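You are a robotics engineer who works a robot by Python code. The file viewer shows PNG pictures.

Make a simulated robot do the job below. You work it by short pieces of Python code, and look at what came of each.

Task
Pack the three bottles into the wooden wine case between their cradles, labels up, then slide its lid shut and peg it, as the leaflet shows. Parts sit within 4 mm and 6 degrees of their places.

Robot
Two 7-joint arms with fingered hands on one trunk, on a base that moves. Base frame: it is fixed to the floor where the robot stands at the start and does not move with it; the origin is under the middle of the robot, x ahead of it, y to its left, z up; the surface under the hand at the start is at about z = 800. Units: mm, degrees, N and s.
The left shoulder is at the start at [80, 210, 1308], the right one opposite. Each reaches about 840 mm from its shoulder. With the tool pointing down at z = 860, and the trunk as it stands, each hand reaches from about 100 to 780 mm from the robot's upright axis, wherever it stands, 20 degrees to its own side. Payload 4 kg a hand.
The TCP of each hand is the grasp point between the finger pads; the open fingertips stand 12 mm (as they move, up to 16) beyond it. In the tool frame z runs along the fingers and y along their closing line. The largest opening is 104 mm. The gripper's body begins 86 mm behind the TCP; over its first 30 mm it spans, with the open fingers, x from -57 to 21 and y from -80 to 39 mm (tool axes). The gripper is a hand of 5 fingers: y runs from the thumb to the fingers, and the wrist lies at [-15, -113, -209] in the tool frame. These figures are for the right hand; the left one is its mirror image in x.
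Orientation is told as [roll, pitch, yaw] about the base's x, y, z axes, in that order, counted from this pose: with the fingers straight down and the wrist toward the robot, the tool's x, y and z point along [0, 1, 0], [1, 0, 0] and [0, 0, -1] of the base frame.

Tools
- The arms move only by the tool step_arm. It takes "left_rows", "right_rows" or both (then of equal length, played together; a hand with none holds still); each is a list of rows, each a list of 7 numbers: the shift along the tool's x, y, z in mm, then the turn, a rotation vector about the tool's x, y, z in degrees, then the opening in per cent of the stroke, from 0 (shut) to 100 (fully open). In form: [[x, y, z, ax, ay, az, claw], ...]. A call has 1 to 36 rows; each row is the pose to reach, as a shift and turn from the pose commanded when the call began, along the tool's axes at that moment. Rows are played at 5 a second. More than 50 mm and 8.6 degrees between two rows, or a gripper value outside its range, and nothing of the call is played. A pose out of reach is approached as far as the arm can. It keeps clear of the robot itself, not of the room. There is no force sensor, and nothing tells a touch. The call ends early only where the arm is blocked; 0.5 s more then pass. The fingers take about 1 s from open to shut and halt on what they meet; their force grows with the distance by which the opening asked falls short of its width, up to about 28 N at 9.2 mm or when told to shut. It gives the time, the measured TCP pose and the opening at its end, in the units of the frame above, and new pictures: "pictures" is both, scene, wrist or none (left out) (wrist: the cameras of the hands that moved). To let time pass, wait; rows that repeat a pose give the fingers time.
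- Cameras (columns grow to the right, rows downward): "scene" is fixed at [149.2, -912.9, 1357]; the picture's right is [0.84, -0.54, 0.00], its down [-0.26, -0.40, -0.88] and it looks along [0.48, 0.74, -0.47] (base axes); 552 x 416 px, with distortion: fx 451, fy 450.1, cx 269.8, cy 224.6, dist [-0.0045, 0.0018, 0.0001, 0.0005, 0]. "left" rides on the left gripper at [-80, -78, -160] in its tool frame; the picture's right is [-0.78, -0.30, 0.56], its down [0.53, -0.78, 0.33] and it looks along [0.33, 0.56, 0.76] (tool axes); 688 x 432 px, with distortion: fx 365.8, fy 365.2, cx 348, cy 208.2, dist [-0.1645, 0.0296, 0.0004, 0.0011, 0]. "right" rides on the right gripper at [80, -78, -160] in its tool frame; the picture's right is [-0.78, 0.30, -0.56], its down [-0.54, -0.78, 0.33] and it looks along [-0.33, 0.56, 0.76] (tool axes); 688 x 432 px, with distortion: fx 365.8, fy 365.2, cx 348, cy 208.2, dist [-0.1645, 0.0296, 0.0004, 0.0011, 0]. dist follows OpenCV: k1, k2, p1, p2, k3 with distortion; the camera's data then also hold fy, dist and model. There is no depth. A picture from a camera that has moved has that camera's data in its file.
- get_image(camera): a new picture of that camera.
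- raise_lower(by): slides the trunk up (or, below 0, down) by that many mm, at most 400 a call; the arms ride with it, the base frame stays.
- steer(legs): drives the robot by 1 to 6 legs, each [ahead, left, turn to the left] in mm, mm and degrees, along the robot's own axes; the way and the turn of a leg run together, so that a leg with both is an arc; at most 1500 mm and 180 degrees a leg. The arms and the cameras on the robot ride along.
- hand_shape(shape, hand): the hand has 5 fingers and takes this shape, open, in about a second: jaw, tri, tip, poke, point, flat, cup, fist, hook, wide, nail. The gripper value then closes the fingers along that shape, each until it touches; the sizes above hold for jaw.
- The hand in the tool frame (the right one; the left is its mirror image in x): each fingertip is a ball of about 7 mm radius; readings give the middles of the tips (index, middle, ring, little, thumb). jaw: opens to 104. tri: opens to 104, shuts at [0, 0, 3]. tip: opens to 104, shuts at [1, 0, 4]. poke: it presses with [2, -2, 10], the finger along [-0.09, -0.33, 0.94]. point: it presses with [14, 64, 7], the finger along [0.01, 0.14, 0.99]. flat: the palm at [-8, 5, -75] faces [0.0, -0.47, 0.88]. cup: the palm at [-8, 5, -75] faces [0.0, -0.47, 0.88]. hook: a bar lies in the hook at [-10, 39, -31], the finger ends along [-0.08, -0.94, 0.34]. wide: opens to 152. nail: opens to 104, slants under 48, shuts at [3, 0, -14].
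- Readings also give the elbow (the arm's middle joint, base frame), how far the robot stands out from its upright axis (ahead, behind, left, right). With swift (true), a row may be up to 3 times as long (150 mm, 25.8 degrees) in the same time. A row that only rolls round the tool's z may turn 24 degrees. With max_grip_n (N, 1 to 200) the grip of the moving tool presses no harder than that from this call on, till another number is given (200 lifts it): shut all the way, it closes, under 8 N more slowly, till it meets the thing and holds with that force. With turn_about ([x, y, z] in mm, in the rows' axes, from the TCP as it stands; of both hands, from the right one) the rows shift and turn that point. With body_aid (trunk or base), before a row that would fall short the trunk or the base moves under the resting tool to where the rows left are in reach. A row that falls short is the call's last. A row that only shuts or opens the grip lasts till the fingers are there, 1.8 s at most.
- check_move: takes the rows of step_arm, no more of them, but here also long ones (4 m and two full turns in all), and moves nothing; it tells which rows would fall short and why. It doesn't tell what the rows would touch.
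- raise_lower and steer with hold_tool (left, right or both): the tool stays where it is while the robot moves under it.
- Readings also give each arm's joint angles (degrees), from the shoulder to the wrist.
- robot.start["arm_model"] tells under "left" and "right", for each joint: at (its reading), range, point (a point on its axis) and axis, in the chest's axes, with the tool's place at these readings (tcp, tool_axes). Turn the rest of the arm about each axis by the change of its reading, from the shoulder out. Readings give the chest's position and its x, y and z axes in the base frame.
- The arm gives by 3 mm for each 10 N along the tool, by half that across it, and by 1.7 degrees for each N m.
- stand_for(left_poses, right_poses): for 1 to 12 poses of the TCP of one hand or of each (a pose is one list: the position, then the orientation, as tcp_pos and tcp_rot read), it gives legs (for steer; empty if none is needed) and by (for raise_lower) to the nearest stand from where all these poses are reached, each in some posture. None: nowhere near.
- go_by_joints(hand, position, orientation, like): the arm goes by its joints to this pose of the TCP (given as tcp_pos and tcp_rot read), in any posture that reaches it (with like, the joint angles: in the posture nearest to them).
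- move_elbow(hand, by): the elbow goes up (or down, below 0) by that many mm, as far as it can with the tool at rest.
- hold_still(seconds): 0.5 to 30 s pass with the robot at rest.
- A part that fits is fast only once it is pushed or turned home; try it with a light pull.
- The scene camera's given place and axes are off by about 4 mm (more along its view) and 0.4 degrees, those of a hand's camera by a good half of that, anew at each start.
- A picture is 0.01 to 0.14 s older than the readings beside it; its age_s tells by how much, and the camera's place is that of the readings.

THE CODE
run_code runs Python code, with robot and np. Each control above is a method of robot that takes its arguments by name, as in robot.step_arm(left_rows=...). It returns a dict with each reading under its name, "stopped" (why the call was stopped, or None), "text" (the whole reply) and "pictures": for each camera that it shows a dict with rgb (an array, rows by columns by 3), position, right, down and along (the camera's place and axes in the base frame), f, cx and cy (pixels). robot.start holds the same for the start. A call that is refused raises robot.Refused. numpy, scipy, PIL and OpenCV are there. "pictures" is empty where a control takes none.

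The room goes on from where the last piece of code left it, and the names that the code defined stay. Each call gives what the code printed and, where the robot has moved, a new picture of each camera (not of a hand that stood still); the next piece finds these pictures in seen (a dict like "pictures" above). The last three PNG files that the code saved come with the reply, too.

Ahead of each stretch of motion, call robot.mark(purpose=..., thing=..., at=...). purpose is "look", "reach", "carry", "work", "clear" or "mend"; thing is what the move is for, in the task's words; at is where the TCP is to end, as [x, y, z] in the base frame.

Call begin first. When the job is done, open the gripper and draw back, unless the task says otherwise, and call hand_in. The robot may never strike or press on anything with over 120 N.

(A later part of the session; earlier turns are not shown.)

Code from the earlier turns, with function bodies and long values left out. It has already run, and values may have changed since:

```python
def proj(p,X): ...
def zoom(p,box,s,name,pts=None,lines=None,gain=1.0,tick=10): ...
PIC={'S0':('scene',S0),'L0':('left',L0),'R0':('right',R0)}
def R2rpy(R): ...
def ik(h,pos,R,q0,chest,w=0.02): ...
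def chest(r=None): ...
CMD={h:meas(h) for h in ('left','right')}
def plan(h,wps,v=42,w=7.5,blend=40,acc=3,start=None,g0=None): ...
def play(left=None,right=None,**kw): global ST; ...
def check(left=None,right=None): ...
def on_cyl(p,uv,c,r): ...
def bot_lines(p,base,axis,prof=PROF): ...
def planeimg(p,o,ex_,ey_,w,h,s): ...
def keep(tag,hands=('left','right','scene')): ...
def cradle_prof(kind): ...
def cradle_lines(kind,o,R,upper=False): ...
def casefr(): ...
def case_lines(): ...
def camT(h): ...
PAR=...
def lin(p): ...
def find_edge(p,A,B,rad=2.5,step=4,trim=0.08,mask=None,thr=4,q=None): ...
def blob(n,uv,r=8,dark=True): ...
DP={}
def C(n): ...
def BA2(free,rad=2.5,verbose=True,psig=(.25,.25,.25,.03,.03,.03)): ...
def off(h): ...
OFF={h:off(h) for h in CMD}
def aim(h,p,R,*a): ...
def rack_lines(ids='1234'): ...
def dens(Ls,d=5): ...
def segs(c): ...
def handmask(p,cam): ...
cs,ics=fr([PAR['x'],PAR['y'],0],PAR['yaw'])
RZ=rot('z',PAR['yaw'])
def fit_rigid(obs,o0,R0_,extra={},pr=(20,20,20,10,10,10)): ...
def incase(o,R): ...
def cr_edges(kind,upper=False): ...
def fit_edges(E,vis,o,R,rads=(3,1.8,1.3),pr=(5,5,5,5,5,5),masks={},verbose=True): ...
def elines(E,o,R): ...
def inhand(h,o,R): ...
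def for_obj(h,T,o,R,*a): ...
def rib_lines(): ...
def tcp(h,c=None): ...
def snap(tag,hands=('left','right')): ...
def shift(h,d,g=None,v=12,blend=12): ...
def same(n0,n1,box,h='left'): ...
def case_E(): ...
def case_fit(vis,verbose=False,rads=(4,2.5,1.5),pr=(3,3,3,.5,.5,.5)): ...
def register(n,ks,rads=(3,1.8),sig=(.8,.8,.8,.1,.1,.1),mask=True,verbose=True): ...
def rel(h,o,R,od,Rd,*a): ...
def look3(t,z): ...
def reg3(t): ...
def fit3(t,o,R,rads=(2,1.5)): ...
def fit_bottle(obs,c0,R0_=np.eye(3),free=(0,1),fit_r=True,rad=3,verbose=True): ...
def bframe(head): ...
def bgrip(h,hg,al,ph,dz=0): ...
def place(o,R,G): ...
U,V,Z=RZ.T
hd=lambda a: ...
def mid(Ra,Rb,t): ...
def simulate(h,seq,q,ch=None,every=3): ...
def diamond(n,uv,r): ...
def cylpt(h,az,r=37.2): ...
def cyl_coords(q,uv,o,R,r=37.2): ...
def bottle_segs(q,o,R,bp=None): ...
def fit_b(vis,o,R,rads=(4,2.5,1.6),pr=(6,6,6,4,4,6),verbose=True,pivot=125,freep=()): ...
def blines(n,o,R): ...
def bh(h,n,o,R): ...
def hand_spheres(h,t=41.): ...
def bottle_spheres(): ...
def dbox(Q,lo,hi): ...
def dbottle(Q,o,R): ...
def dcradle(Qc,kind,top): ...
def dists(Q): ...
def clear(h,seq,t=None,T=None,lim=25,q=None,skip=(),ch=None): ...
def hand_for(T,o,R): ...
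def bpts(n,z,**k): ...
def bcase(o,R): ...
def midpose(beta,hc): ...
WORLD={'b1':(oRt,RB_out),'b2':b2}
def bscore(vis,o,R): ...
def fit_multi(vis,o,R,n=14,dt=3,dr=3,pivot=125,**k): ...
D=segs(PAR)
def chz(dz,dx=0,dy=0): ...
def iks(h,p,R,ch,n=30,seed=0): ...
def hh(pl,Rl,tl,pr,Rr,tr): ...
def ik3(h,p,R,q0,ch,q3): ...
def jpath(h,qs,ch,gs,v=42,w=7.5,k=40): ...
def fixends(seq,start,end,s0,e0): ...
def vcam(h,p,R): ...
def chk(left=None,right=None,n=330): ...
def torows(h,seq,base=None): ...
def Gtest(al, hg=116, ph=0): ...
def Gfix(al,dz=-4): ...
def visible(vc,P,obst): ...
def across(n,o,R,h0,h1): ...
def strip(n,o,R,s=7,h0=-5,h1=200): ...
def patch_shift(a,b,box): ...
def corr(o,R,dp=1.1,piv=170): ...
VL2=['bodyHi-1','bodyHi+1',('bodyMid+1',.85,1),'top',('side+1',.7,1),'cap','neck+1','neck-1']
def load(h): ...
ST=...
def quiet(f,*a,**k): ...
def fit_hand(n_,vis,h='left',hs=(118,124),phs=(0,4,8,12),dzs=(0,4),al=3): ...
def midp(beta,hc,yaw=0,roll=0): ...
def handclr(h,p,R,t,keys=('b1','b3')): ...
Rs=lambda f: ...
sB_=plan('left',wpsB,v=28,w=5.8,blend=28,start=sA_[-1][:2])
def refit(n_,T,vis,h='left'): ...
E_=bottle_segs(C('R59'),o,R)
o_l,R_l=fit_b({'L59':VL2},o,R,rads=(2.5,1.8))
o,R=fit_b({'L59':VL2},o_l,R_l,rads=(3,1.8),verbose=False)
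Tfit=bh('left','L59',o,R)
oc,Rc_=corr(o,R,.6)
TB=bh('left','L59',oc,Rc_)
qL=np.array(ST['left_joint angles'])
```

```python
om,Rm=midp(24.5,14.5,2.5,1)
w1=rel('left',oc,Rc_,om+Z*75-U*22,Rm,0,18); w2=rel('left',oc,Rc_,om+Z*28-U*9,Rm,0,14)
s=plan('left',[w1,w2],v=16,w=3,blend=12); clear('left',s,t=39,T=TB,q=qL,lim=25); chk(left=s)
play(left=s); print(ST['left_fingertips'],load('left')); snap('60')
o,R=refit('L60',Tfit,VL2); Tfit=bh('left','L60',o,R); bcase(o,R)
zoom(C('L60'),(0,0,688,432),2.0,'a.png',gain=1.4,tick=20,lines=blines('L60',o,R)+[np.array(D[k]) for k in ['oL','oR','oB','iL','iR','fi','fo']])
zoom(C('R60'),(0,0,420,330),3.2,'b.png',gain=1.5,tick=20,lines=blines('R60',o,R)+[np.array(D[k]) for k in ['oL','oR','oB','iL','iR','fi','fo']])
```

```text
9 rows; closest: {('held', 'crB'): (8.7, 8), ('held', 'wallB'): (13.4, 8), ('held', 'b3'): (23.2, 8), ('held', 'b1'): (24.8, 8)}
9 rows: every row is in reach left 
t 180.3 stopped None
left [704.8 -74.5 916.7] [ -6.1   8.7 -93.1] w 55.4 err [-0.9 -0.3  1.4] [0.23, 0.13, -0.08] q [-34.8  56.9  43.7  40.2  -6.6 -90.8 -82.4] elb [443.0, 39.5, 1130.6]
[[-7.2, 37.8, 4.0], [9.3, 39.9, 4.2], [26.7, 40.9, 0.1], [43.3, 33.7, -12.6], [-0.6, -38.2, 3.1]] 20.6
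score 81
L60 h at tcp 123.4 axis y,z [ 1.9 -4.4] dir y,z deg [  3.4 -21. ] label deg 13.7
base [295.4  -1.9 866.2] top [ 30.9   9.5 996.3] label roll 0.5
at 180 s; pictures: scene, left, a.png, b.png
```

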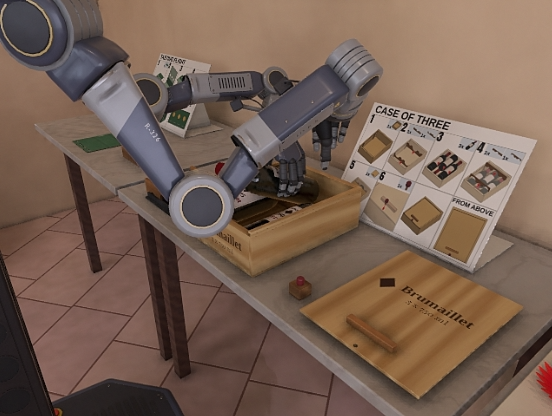

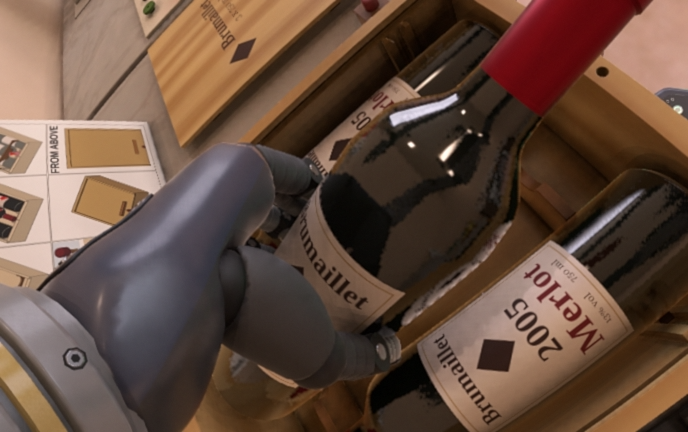

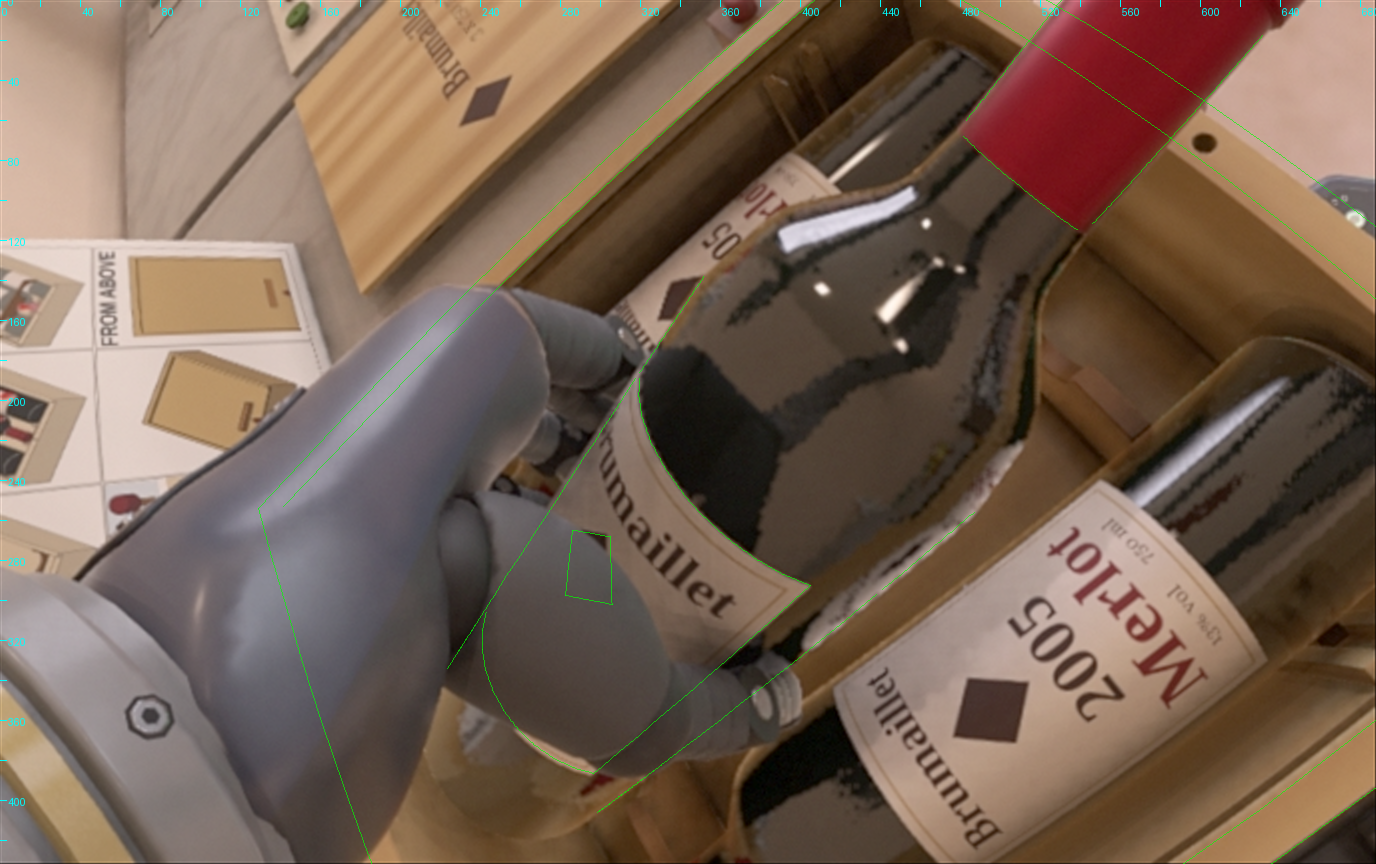

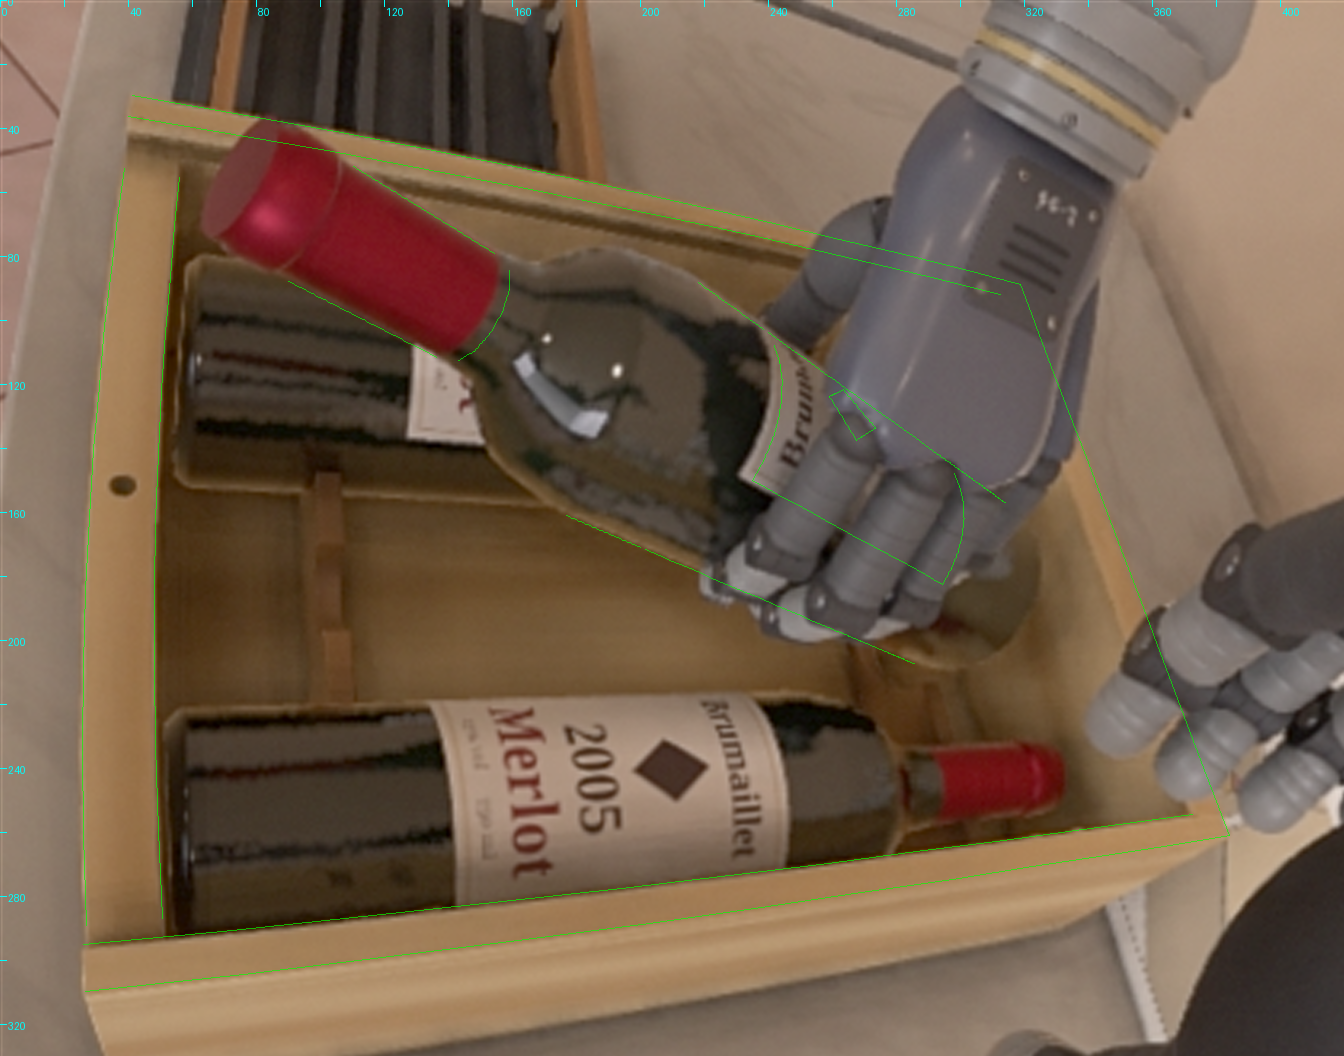

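```python
q=C('L60')
for k in ['oL','iL','oR','iR','fi','fo']:
    A,B=D[k]; print(k,[(float(round(t,2)),proj(q,np.array([A+t*(B-A)]))[0].round(0).tolist()) for t in np.linspace(0,1,11) if -20<proj(q,np.array([A+t*(B-A)]))[0][0]<700 and -20<proj(q,np.array([A+t*(B-A)]))[0][1]<450])
register('L60',[('oL',.3,.5),('iL',.3,.5),('fo',0.25,.48),('fi',0.2,.5),('oR',0.1,.55),('iR',0.1,.5)],rads=(5,2.5,1.8),mask=False)
register('R60',[('oL',0.25,.65),('oR',0,.95),('iR',0.02,.9),'fo','fi',('oB',.4,.6)],rads=(3,1.8),mask=False)
VR60=['bodyHi+1','bodyHi-1',('bodyMid-1',.8,1),'top','cap','neck+1','neck-1']
o_l,R_l=fit_b({'L60':VL2},o,R,rads=(5,2.5,1.8)); bcase(o_l,R_l)
o_r,R_r=quiet(fit_multi,{'R60':VR60},o+R[:,2]*3,R,n=8,dt=2,dr=1); bcase(o_r,R_r)
o,R=fit_b({'L60':VL2,'R60':VR60},(o_l+o_r)/2,R_l,rads=(4,2.5,1.8)); bcase(o,R)
zoom(C('R60'),(40,20,360,240),4.2,'b.png',gain=1.5,tick=20,lines=blines('R60',o,R)+bot_lines(C('R60'),o,R[:,2],[(0,34),(4,37),(295,15)])+elines(cr_edges('sBs'),cs(PAR['sb'],0,853.3),RZ))
```

```text
oL [(0.3, [681.0, 399.0]), (0.4, [612.0, 449.0])]
iL [(0.3, [672.0, 372.0]), (0.4, [608.0, 421.0])]
oR [(0.2, [381.0, 10.0]), (0.3, [343.0, 42.0]), (0.4, [307.0, 76.0]), (0.5, [272.0, 109.0]), (0.6, [239.0, 141.0]), (0.7, [208.0, 172.0]), (0.8, [179.0, 201.0]), (0.9, [153.0, 229.0]), (1.0, [129.0, 254.0])]
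iR [(0.1, [428.0, -18.0]), (0.2, [392.0, 13.0]), (0.3, [356.0, 45.0]), (0.4, [320.0, 77.0]), (0.5, [285.0, 109.0]), (0.6, [252.0, 141.0]), (0.7, [221.0, 172.0]), (0.8, [192.0, 201.0]), (0.9, [166.0, 228.0]), (1.0, [142.0, 253.0])]
fi [(0.3, [667.0, 132.0]), (0.4, [631.0, 103.0]), (0.5, [597.0, 77.0]), (0.6, [565.0, 54.0]), (0.7, [535.0, 34.0]), (0.8, [507.0, 16.0]), (0.9, [482.0, -0.0]), (1.0, [459.0, -14.0])]
fo [(0.3, [687.0, 113.0]), (0.4, [651.0, 85.0]), (0.5, [616.0, 60.0]), (0.6, [584.0, 38.0]), (0.7, [553.0, 18.0]), (0.8, [525.0, 1.0]), (0.9, [499.0, -14.0])]
L60 [0.48, 0.88, -0.24, -0.01, 0.07, 0.05] [('oL', 10, 0.9), ('iL', 22, -0.8), ('fo', 2, 0.3), ('fi', 1, -0.6), ('oR', 46, 0.0), ('iR', 40, 0.0)]
R60 [-0.74, -0.71, 0.34, 0.08, -0.09, 0.02] [('oL', 29, 0.2), ('oR', 60, -0.0), ('iR', 60, -0.1), ('fo', 59, -0.4), ('fi', 57, 0.5), ('oB', 9, -0.2)]
sd [0.31, 0.19, 0.1, 0.15, 0.3, 0.32] [('L60', 'bodyHi-1', 12, 0.7), ('L60', 'bodyHi+1', 14, -1.0), ('L60', 'bodyMid+1', 6, -0.7), ('L60', 'top', 31, 0.0), ('L60', 'side+1', 13, 0.0), ('L60', 'cap', 16, -0.1), ('L60', 'neck+1', 25, -0.4), ('L60', 'neck-1', 18, 0.5)]
base [295.7  -1.  866.1] top [ 31.2  10.3 996.1] label roll 0.6
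base [299.5  -6.4 865.5] top [ 31.4  24.  984.7] label roll -1.5
sd [0.23, 0.17, 0.05, 0.09, 0.14, 0.35] [('L60', 'bodyHi-1', 3, 0.1), ('L60', 'bodyHi+1', 11, -0.3), ('L60', 'bodyMid+1', 3, 0.3), ('L60', 'top', 19, 0.2), ('L60', 'side+1', 11, -0.0), ('L60', 'cap', 16, -0.1), ('L60', 'neck+1', 8, -0.4), ('L60', 'neck-1', 3, 0.7), ('R60', 'bodyHi+1', 5, -0.3), ('R60', 'bodyHi-1', 6, -0.2), ('R60', 'bodyMid-1', 3, -0.2), ('R60', 'top', 4, -0.9), ('R60', 'neck+1', 9, 0.1), ('R60', 'neck-1', 5, -0.3)]
base [297.1  -3.3 868.9] top [ 31.2   9.3 995.9] label roll -1.7
at 180 s; pictures: b.png
```

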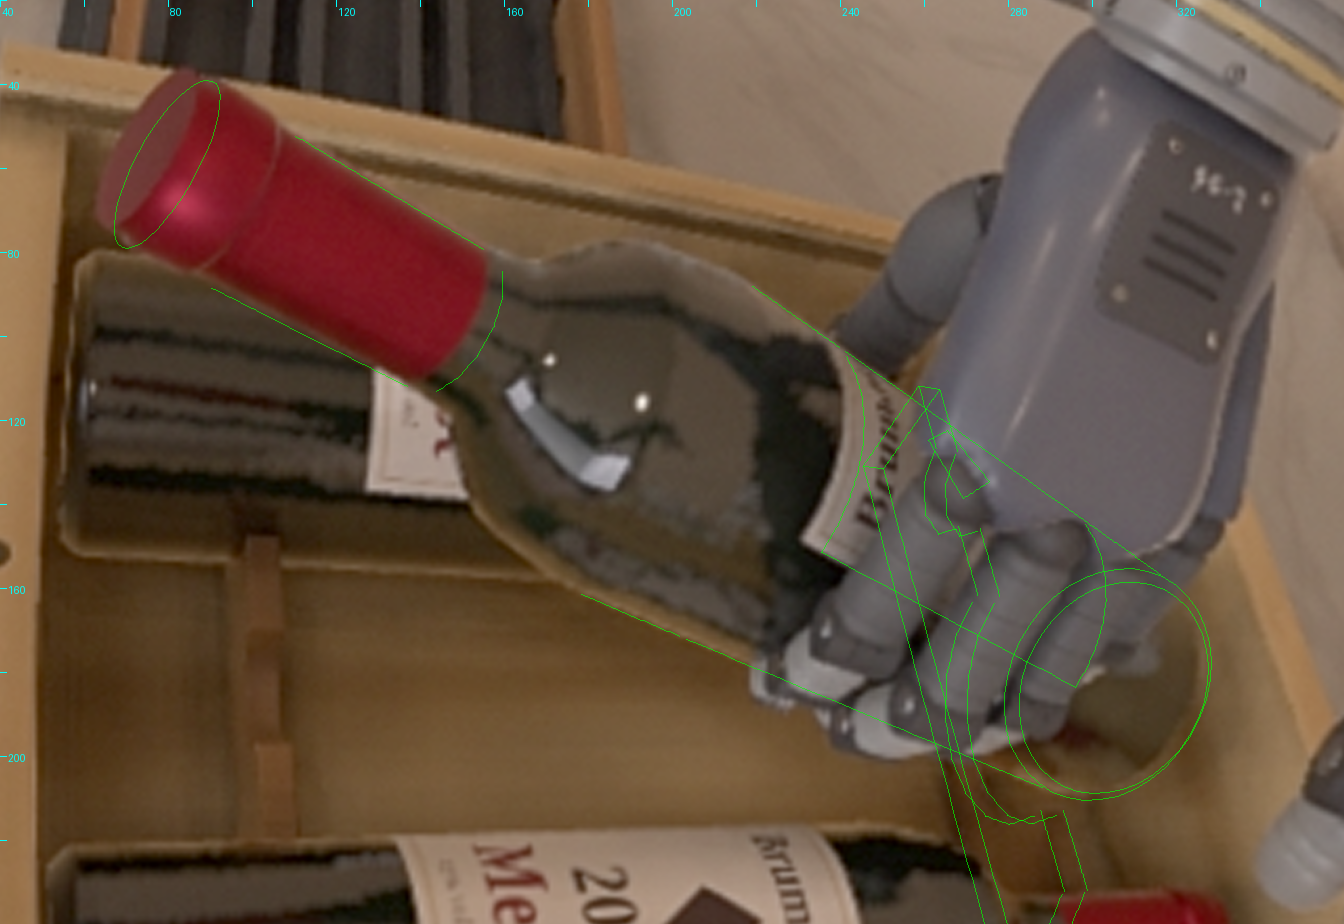

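```python
best=None
for d in (2.5,3.5,4.5):
    a,b=fit_b({'R60':VR60+[('side-1',.85,1)]},o_l+R_l[:,2]*d,R_l,rads=(3,2.2,1.6),pr=(.8,.8,3,.3,.3,.5),verbose=False); sc=bscore({'R60':VR60},a,b); print(sc,end=' '); bcase(a,b)
    if best is None or sc>best[0]: best=(sc,a,b)
sc,o,R=best; fit_b({'R60':VR60},o,R,rads=(1.8,),pr=(.1,.1,.1,.03,.03,.1))
zoom(C('R60'),(40,20,360,240),4.2,'b.png',gain=1.5,tick=20,lines=blines('R60',o,R)+bot_lines(C('R60'),o,R[:,2],[(0,34),(4,37),(295,15)]))
print('target',end=' '); bcase(om,Rm)
```

```text
26 base [294.2   0.9 864.3] top [ 29.3  14.8 993.2] label roll -1.1
26 base [294.2   0.9 864.3] top [ 29.3  14.8 993.2] label roll -1.1
27 base [294.    1.1 864.3] top [ 29.1  14.3 993.6] label roll -1.1
sd [0.08, 0.09, 0.08, 0.03, 0.03, 0.1] [('R60', 'bodyHi+1', 4, -1.4), ('R60', 'bodyHi-1', 6, 0.4), ('R60', 'bodyMid-1', 3, 0.2), ('R60', 'top', 16, 0.0), ('R60', 'cap', 10, -0.0), ('R60', 'neck+1', 9, 0.3), ('R60', 'neck-1', 9, -0.2)]
target base [306.3  -1.2 842. ] top [ 38.1  10.5 964.3] label roll -0.0
at 180 s; pictures: b.png
```

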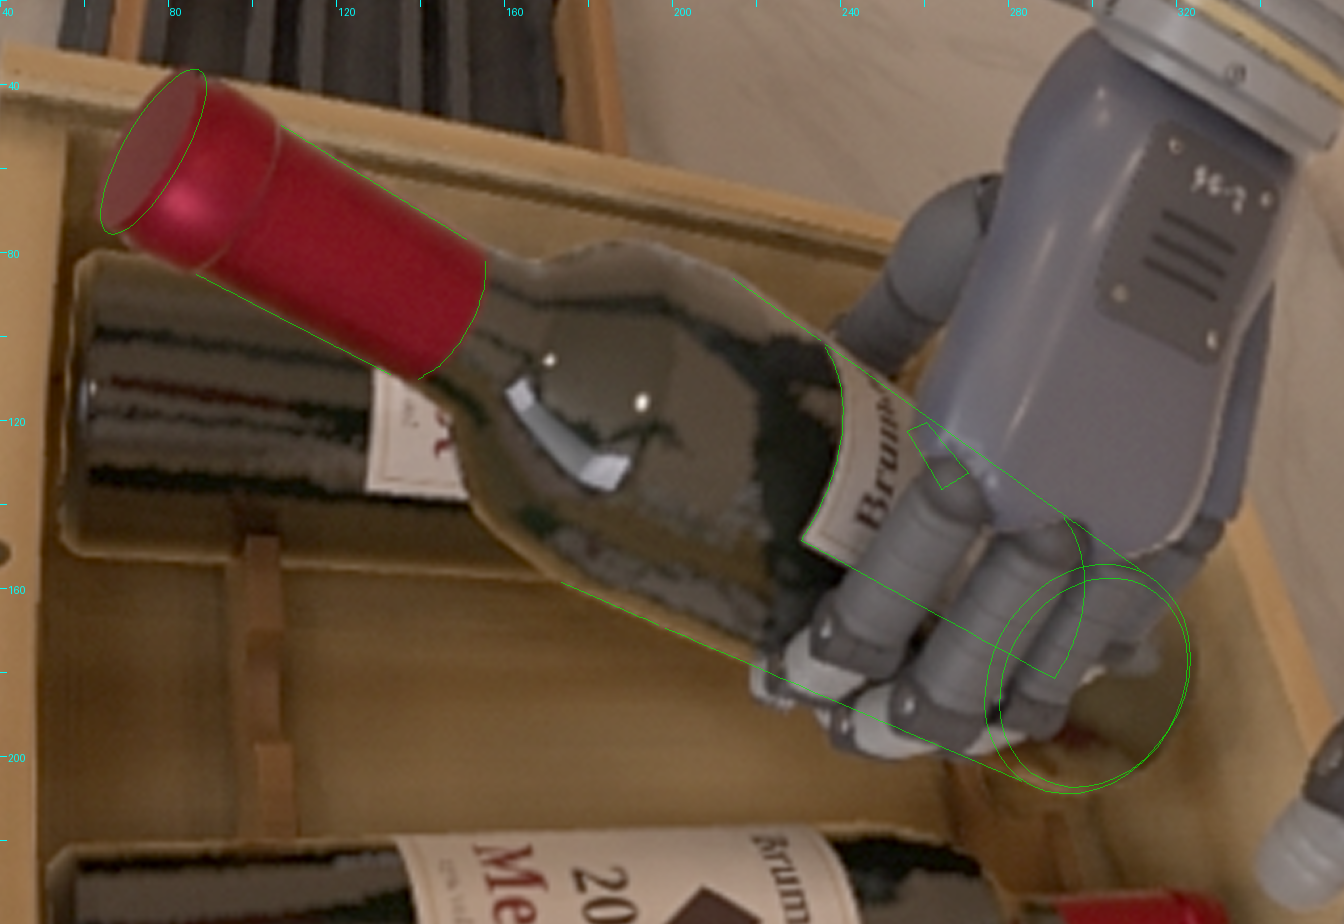

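```python
o60=cs(295.3,0,865); R60=R.copy()
d=U*10.2-V*.8-Z*24.5; p0,R0=CMD['left']
s=plan('left',[(p0+U*8.5-V*.8-Z*14,R0,0,9),(p0+d,R0,0,5)],v=10,blend=5)
play(left=s); print(ST['left_fingertips'],load('left')); snap('61')
o,R=refit('L61',Tfit,VL2); bh('left','L61',o,R); bcase(o,R); o_l,R_l=o,R
DP['R61']=DP['R60'].copy(); register('R61',[('oL',0.25,.65),('oR',0,.95),('iR',0.02,.9),'fo','fi',('oB',.4,.6)],rads=(3,1.8),mask=False)
o,R=fit_b({'R61':VR60+[('side-1',.85,1)]},o_l+R_l[:,2]*1.5+V*1.5,R_l,rads=(4,2.2,1.6),pr=(.8,.8,3,.3,.3,.5)); bcase(o,R)
zoom(C('R61'),(40,20,360,240),4.2,'b.png',gain=1.5,tick=20,lines=blines('R61',o,R)+bot_lines(C('R61'),o,R[:,2],[(0,34),(4,37),(295,15)]))
```

```text
t 181.7 stopped None
left [715.3 -73.8 889.4] [ -6.1   8.7 -93.1] w 55.7 err [-0.6 -0.1 -1.4] [0.23, 0.13, -0.08] q [-31.3  58.1  43.   31.5  -6.7 -84.8 -83.5] elb [455.3, 48.8, 1135.5]
[[-7.2, 37.8, 4.0], [9.3, 39.9, 4.2], [26.7, 40.9, 0.1], [43.3, 33.7, -12.6], [-0.6, -38.2, 3.1]] 20.3
score 66
L61 h at tcp 123.3 axis y,z [ 1.5 -4.4] dir y,z deg [  3.8 -20.3] label deg 13.3
base [305.7  -0.7 841.5] top [ 39.5   9.5 968.1] label roll 0.2
R61 [-0.75, -0.77, 0.39, 0.07, -0.09, 0.01] [('oL', 29, 0.2), ('oR', 60, -0.0), ('iR', 60, -0.1), ('fo', 59, -0.4), ('fi', 58, 0.5), ('oB', 9, -0.1)]
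sd [0.33, 0.4, 0.56, 0.24, 0.21, 0.37] [('R61', 'bodyHi+1', 4, -0.9), ('R61', 'bodyHi-1', 5, 0.6), ('R61', 'bodyMid-1', 3, 0.6), ('R61', 'top', 16, 0.1), ('R61', 'cap', 10, -0.1), ('R61', 'neck+1', 8, -0.1), ('R61', 'neck-1', 11, 0.2), ('R61', 'side-1', 2, 0.0)]
base [302.4   3.  839.8] top [ 37.5  10.7 969.5] label roll -2.0
at 182 s; pictures: scene, left, b.png
```

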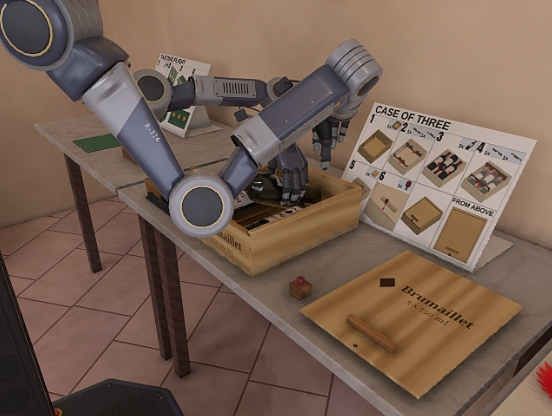

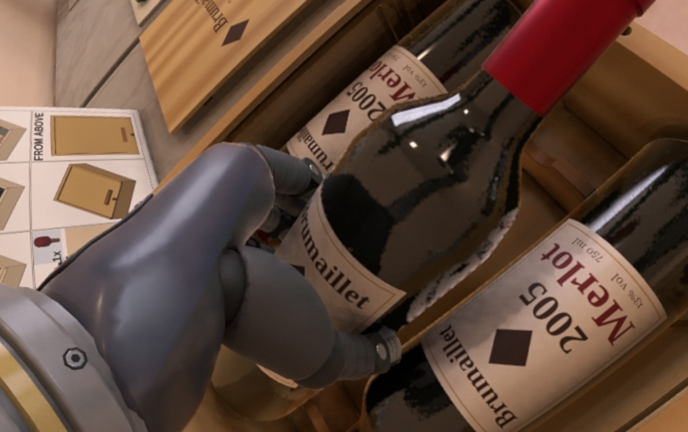

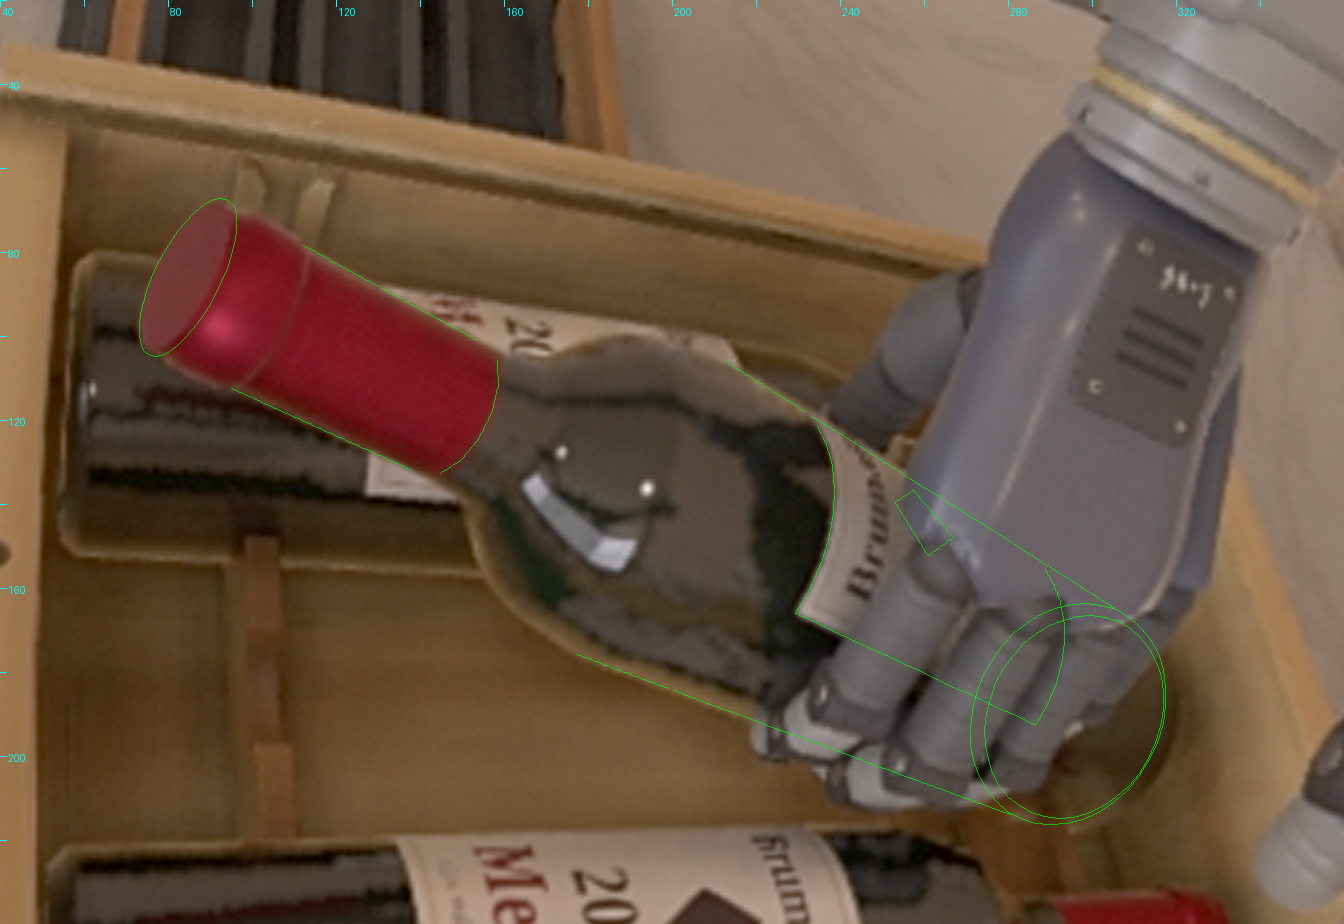

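```python
o61=cs(304.5,0.3,840.5); ax_=cs(38.3,10.2,968.8)-o61; ax_/=np.linalg.norm(ax_); n_=R_l[:,0]-ax_*(R_l[:,0]@ax_); n_/=np.linalg.norm(n_); R61=np.c_[n_,np.cross(ax_,n_),ax_]; bcase(o61,R61)
o61=o61+ax_*(295-np.linalg.norm(cs(38.3,10.2,968.8)-o61))*-1
GA=bgrip('right',273,0,8,1); pA,RA=place(o61-Z*2.5,R61,GA); zA=RA[:,2]; print(ics(pA),R2rpy(RA))
OFF['right']=(np.array([-1.4,0.6,.4]),off('right')[1])
qR=np.array(ST['right_joint angles'])
sR=plan('right',[aim('right',pA-zA*70-V*70-U*12,mid(CMD['right'][1],RA,.8),48),aim('right',pA-zA*42-U*8,RA,48,22)],v=30,blend=25)
sL=shift('left',-Z*2.5,v=2,blend=2)
pl,Rl=sL[-1][:2]
print([hh(pl,Rl,39,p,R_,33)[0] for p,R_,g in sR]); WORLD['b2']=(o61,R61); clear('right',sR,q=qR,lim=25); simulate('right',sR,qR,every=4); chk(left=sL,right=sR)
print([hh(pl,Rl,39,pA-zA*d-U*d*.2,RA,33)[0] for d in (42,30,20,10,0)])
```

```text
base [304.5   0.3 840.5] top [ 38.9  10.2 968.5] label roll 0.1
[ 57.7   9.5 955.9] [17.7  1.  95.8]
[np.float64(113.3), np.float64(99.3), np.float64(83.9), np.float64(71.3), np.float64(64.0), np.float64(53.9), np.float64(35.8), np.float64(17.5), np.float64(1.2), np.float64(-3.6)]
10 rows; closest: {('hand', 'b2'): (18.7, 7)}
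0 [ 689. -251. 1048.] [ 39.  41. -26.  84.  63. -99. -55.] 0.0 elb [ 388. -356. 1068.] wr [ 635. -388. 1236.]
4 [ 613. -169. 1026.] [  31.   41.  -34.   85.   68. -112.  -53.] 0.0 elb [ 405. -337. 1069.] wr [ 657. -292. 1226.]
8 [586. -92. 998.] [  19.   41.  -39.   79.   68. -109.  -52.] 0.0 elb [ 423. -306. 1070.] wr [ 673. -194. 1195.]
9 [585. -86. 995.] [  18.   41.  -39.   79.   69. -109.  -52.] 0.0 elb [ 425. -303. 1070.] wr [ 674. -187. 1192.]
10 rows: every row is in reach left 
[np.float64(-3.7), np.float64(-0.1), np.float64(4.8), np.float64(11.0), np.float64(18.1)]
at 182 s; pictures: scene
```

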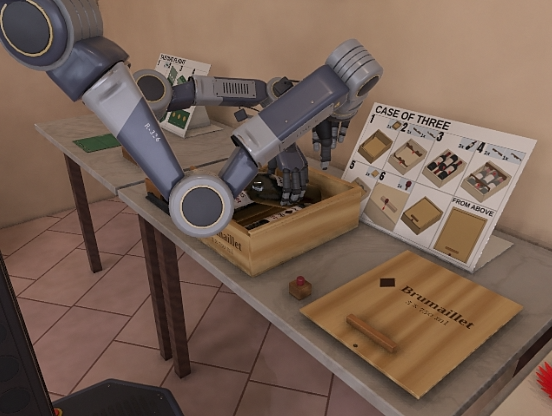

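```python
pre=pA+ax_*40-zA*30
sR=plan('right',[aim('right',pre-zA*25-V*80+ax_*5,mid(CMD['right'][1],RA,.8),48),aim('right',pre,RA,48,22)],v=30,blend=25)
print([float(hh(pl,Rl,39,p,R_,33)[0]) for p,R_,g in sR]); clear('right',sR,q=qR,lim=25); simulate('right',sR,qR,every=4); chk(left=sL,right=sR)
s2=plan('right',[(pA+ax_*16-zA*4,RA,46,14),(pA,RA,42,10)],start=(pre,RA),v=14,blend=10,g0=48)
print([float(hh(pl,Rl,39,p,R_,33)[0]) for p,R_,g in s2]); clear('right',s2,lim=25)
```

```text
[114.8, 105.8, 96.4, 90.2, 88.7, 80.6, 64.3, 47.6, 30.9, 17.6, 13.6]
11 rows; closest: {('hand', 'b2'): (13.5, 8)}
0 [ 688. -253. 1049.] [ 40.  41. -26.  84.  63. -99. -55.] 0.0 elb [ 387. -356. 1067.] wr [ 633. -389. 1237.]
4 [ 596. -188. 1033.] [  35.   38.  -33.   91.   68. -114.  -52.] 0.0 elb [ 386. -341. 1059.] wr [ 630. -314. 1232.]
8 [ 558. -112. 1009.] [  27.   37.  -42.   89.   70. -112.  -48.] 0.0 elb [ 398. -321. 1058.] wr [ 639. -218. 1207.]
10 [ 554.  -89. 1001.] [  23.   38.  -43.   87.   70. -110.  -48.] 0.0 elb [ 405. -312. 1059.] wr [ 643. -190. 1198.]
11 rows: every row is in reach left 
[13.2, 12.0, 13.8, 16.0, 17.4, 18.1]
6 rows; closest: {('hand', 'b2'): (7.9, 5)}
at 182 s; pictures: scene
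```

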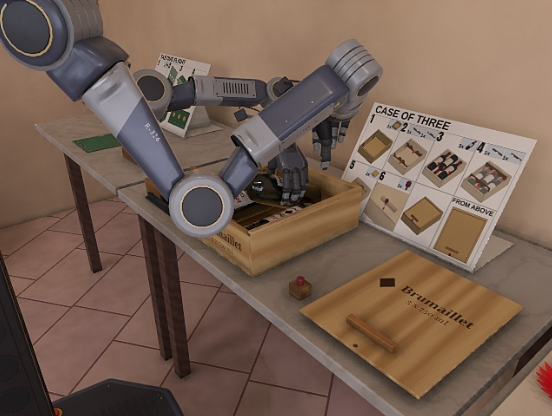

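```python
pre=pA+ax_*56-zA*22
sR=plan('right',[aim('right',pre-zA*28-V*80+ax_*5,mid(CMD['right'][1],RA,.8),48),aim('right',pre,RA,48,22)],v=30,blend=25)
print([float(hh(pl,Rl,39,p,R_,33)[0]) for p,R_,g in sR]); clear('right',sR,q=qR,lim=25); chk(left=sL,right=sR)
robot.mark(purpose='reach',thing='middle bottle (its neck, with the other hand)',at=pA.round(0).tolist())
play(left=sL,right=sR); print(ST['left_fingertips'],load('left')); snap('62')
o,R=refit('L62',Tfit,VL2); bh('left','L62',o,R); bcase(o,R); o_l,R_l=o,R
zoom(C('R62'),(0,0,688,432),2,'b.png',gain=1.4,tick=20,lines=blines('R62',o61-Z*2.5,R61)+[np.array(D[k]) for k in ['oL','oR','oB','iL','iR','fi','fo']])
```

```text
[115.6, 108.5, 102.2, 96.6, 96.4, 93.8, 82.3, 69.6, 54.7, 40.3, 30.5, 27.3]
12 rows; closest: {('hand', 'b2'): (11.4, 9)}
12 rows: every row is in reach left 
t 184.5 stopped None
left [714.8 -73.5 887.9] [ -6.    8.7 -93.1] w 55.7 err [-1.1  0.2 -0.4] [0.23, 0.03, -0.1] q [-31.3  57.9  43.   31.4  -6.7 -84.5 -83.6] elb [453.9, 50.1, 1137.6]
right [ 536.7  -91.2 1003.2] [17.9  1.3 95.7] w 49.9 err [-0.3 -0.4  2.5] [-0.2, 0.11, -0.12] q [ 37.7  47.4 -68.2  92.   84.5 -97.  -42.6] elb [411.6, -379.0, 1099.4]
[[-7.2, 37.8, 4.0], [10.4, 38.7, 4.3], [26.7, 40.9, 0.1], [43.3, 33.7, -12.6], [-0.7, -37.8, 2.9]] 19.9
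score 73
L62 h at tcp 123.8 axis y,z [ 1.3 -4.6] dir y,z deg [  3.6 -19.8] label deg 13.0
base [306.7  -0.7 841.4] top [ 39.2  10.7 965.2] label roll -0.1
at 184 s; pictures: scene, right, b.png
```

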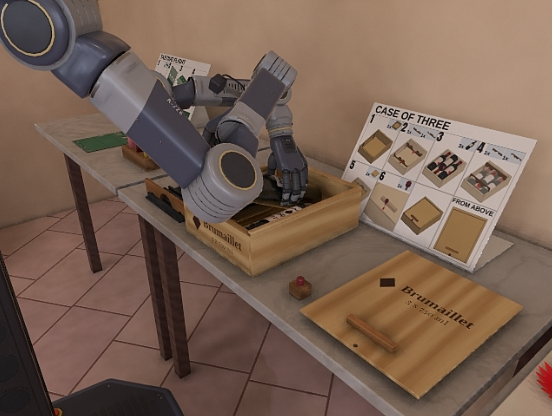

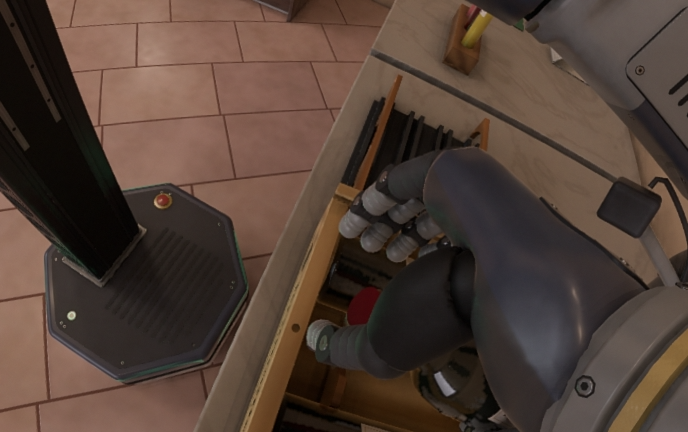

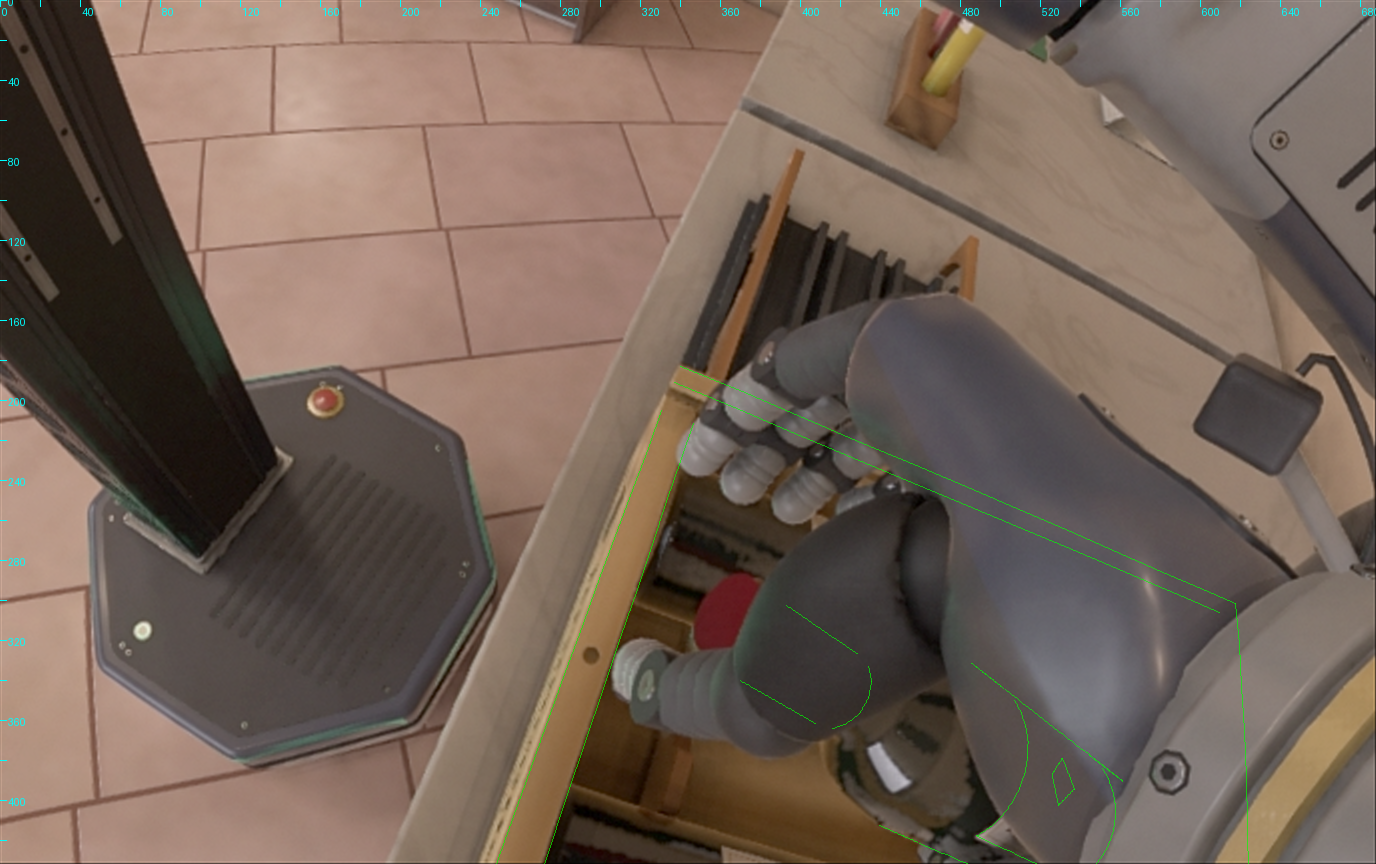

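```python
oB,RBt=o_l-U*1.2,R_l
GA=bgrip('right',273,0,8,1); pA,RA=place(oB,RBt,GA); zA=RA[:,2]; ax_=RBt[:,2]; print(ics(pA),R2rpy(RA))
OFF['right']=(np.array([-.8,0,1.5]),off('right')[1])
s2=plan('right',[aim('right',pA+ax_*18-zA*4,RA,46,16),aim('right',pA,RA,42,10)],v=16,blend=10)
print([float(hh(*CMD['left'],39,p,R_,33)[0]) for p,R_,g in s2]); chk(right=s2)
play(right=s2); snap('63')
pt,Rt=tcp('right',PIC['R63'][1]); o,R=refit('L63',Tfit,VL2[:-2]+[('neck+1',0,.3),('neck-1',0,.3)]); bcase(o,R); bh('right','R63',o,R); print(ST['right_fingertips'])
zoom(C('R63'),(200,120,600,432),3,'b.png',gain=1.4,tick=20,lines=blines('R63',o,R)+bot_lines(C('R63'),o,R[:,2],[(281,15.5),(295,15)]))
zoom(C('L63'),(300,0,688,260),3,'a.png',gain=1.4,tick=20,lines=blines('L63',o,R))
```

```text
[ 57.5   9.8 955.1] [16.8  0.8 95.4]
[24.4, 19.1, 17.2, 17.5, 18.3, 19.1]
6 rows: every row is in reach right 
t 186.2 stopped None
right [580.6 -86.4 953.9] [16.9  0.7 95.7] w 42.9 err [ 0.8 -0.2  0.3] [-0.01, 0.16, 0.04] q [ 32.3  47.5 -67.4  78.1  82.3 -92.1 -53.1] elb [419.4, -359.5, 1101.7]
score 52
base [307.1   0.4 841.5] top [ 39.3   9.7 965. ] label roll -0.4
R63 h at tcp 274.6 axis y,z [-1.7 -2.2] dir y,z deg [-0.2 -7.9] label deg 0.5
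[[6.2, 28.3, 3.7], [-10.2, 29.2, 3.4], [-27.4, 29.6, -0.3], [-42.1, 31.9, -11.9], [0.6, -29.8, 3.2]]
at 186 s; pictures: scene, right, b.png, a.png
```

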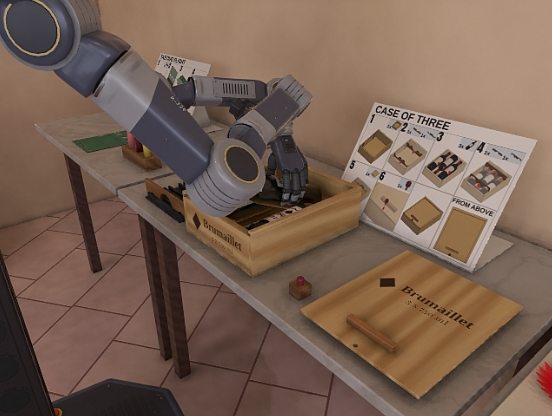

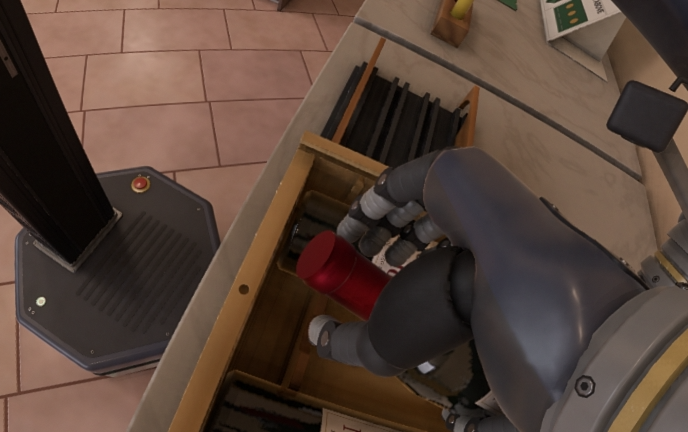

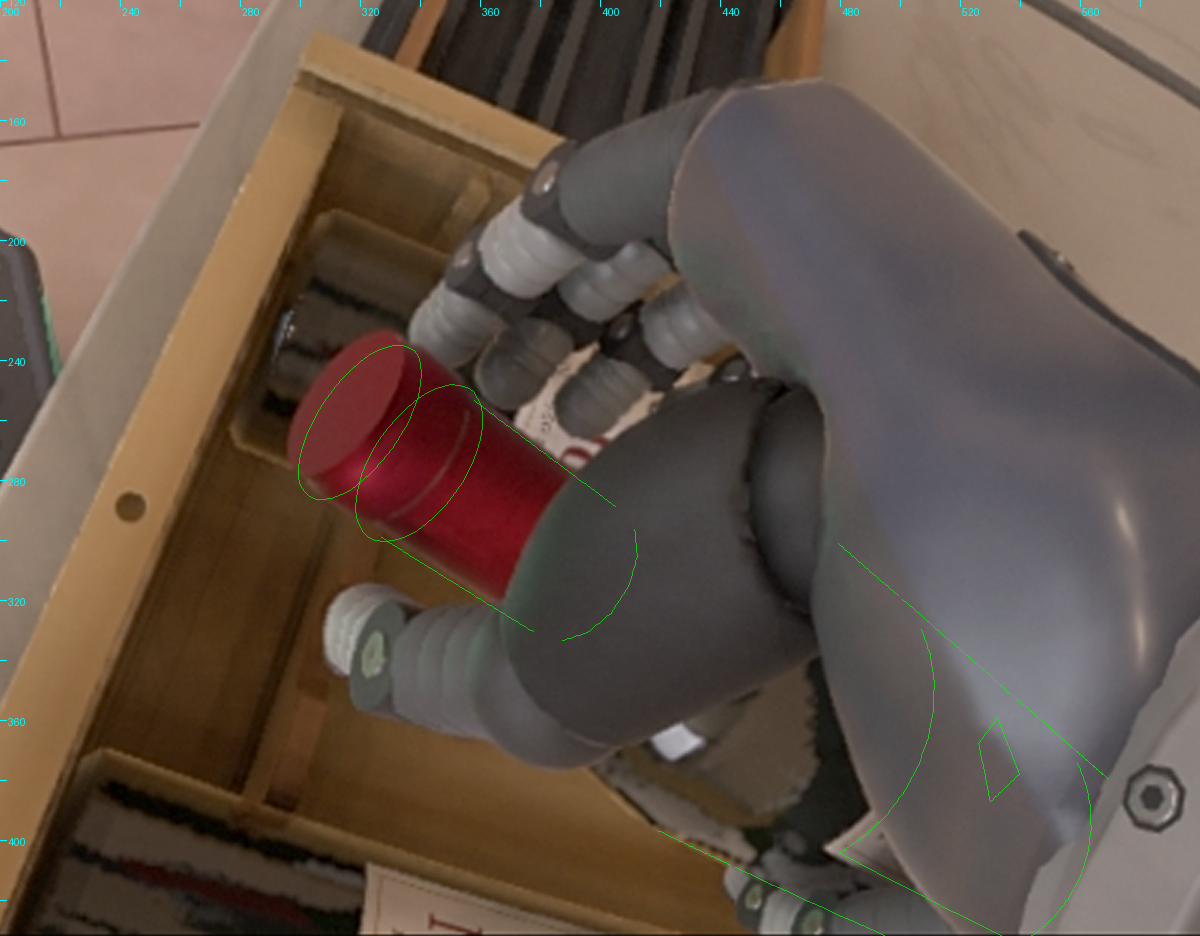

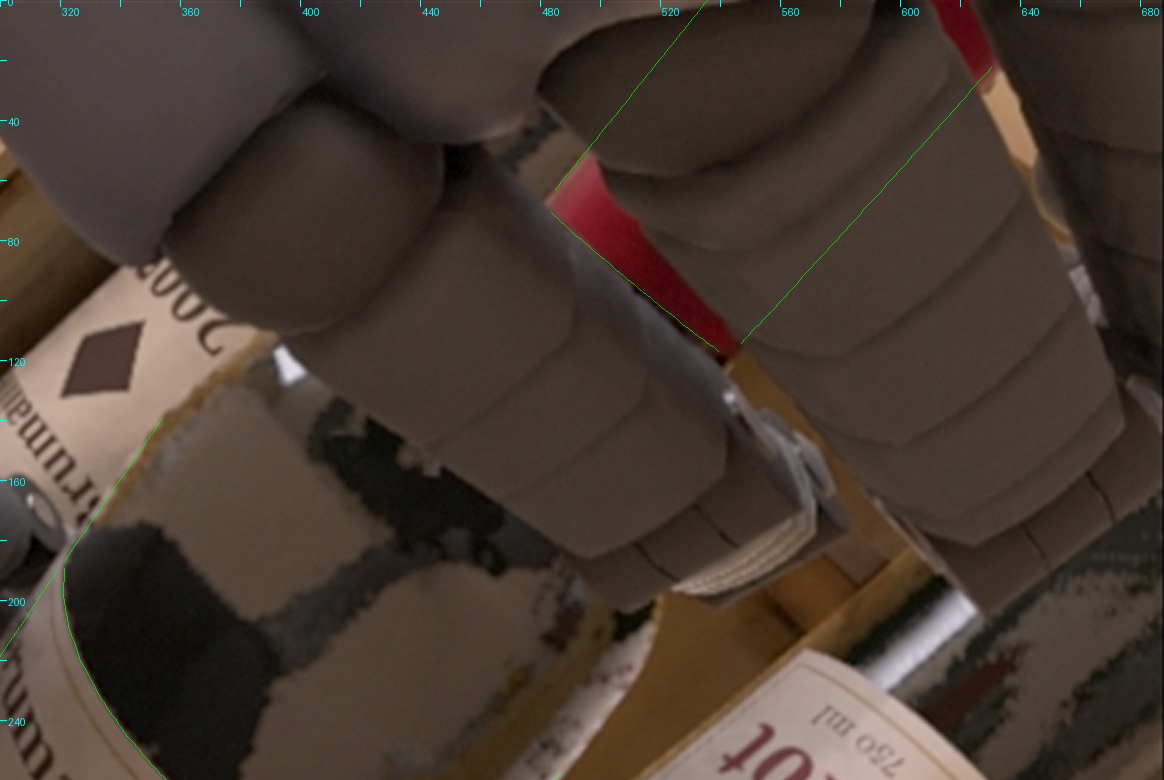

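```python
def neckE(n_,o,R):
    E=bottle_segs(C(n_),o,R); A=np.linspace(0,360,17)
    return {'tip':[(cylpt(295,a,RT),cylpt(295,b,RT)) for a,b in zip(A[:-1],A[1:])],'n+':E['neck+1'],'n-':E['neck-1']}
zoom(C('R63'),(285,215,405,335),8,'b.png',gain=1.8,tick=10)
# tip disc by colour: brighter, flat red
rgb=PIC['R63'][1]['rgb'].astype(float); print(rgb[245:270:4,300:345:4].round().astype(int)[:,:,0]); print(rgb[245:270:4,300:345:4].round().astype(int)[:,:,1])
```

```text
[[27 42 80 84 84 86 85 85 86 48 51 50]
 [28 67 83 84 84 85 86 87 68 45 49 48]
 [39 82 83 83 85 84 84 85 39 44 46 43]
 [76 81 84 84 83 85 86 66 45 48 46 45]
 [79 82 81 83 83 85 83 45 57 53 47 47]
 [80 80 82 83 84 85 53 64 72 57 49 49]
 [80 81 82 83 84 79 70 79 70 64 56 54]]
[[21 31 29 24 23 22 21 20 22  3  4  3]
 [19 27 25 23 22 23 23 21 15  2  3  4]
 [16 26 25 24 24 22 21 23  0  2  2  2]
 [30 26 26 23 22 22 22 15  2  2  2  3]
 [26 26 23 24 22 22 24  2  3  2  2  3]
 [27 25 25 24 24 23  1  5  7  4  2  2]
 [26 25 24 24 23 10  4  7  5  4  4  4]]
at 186 s; pictures: b.png
```

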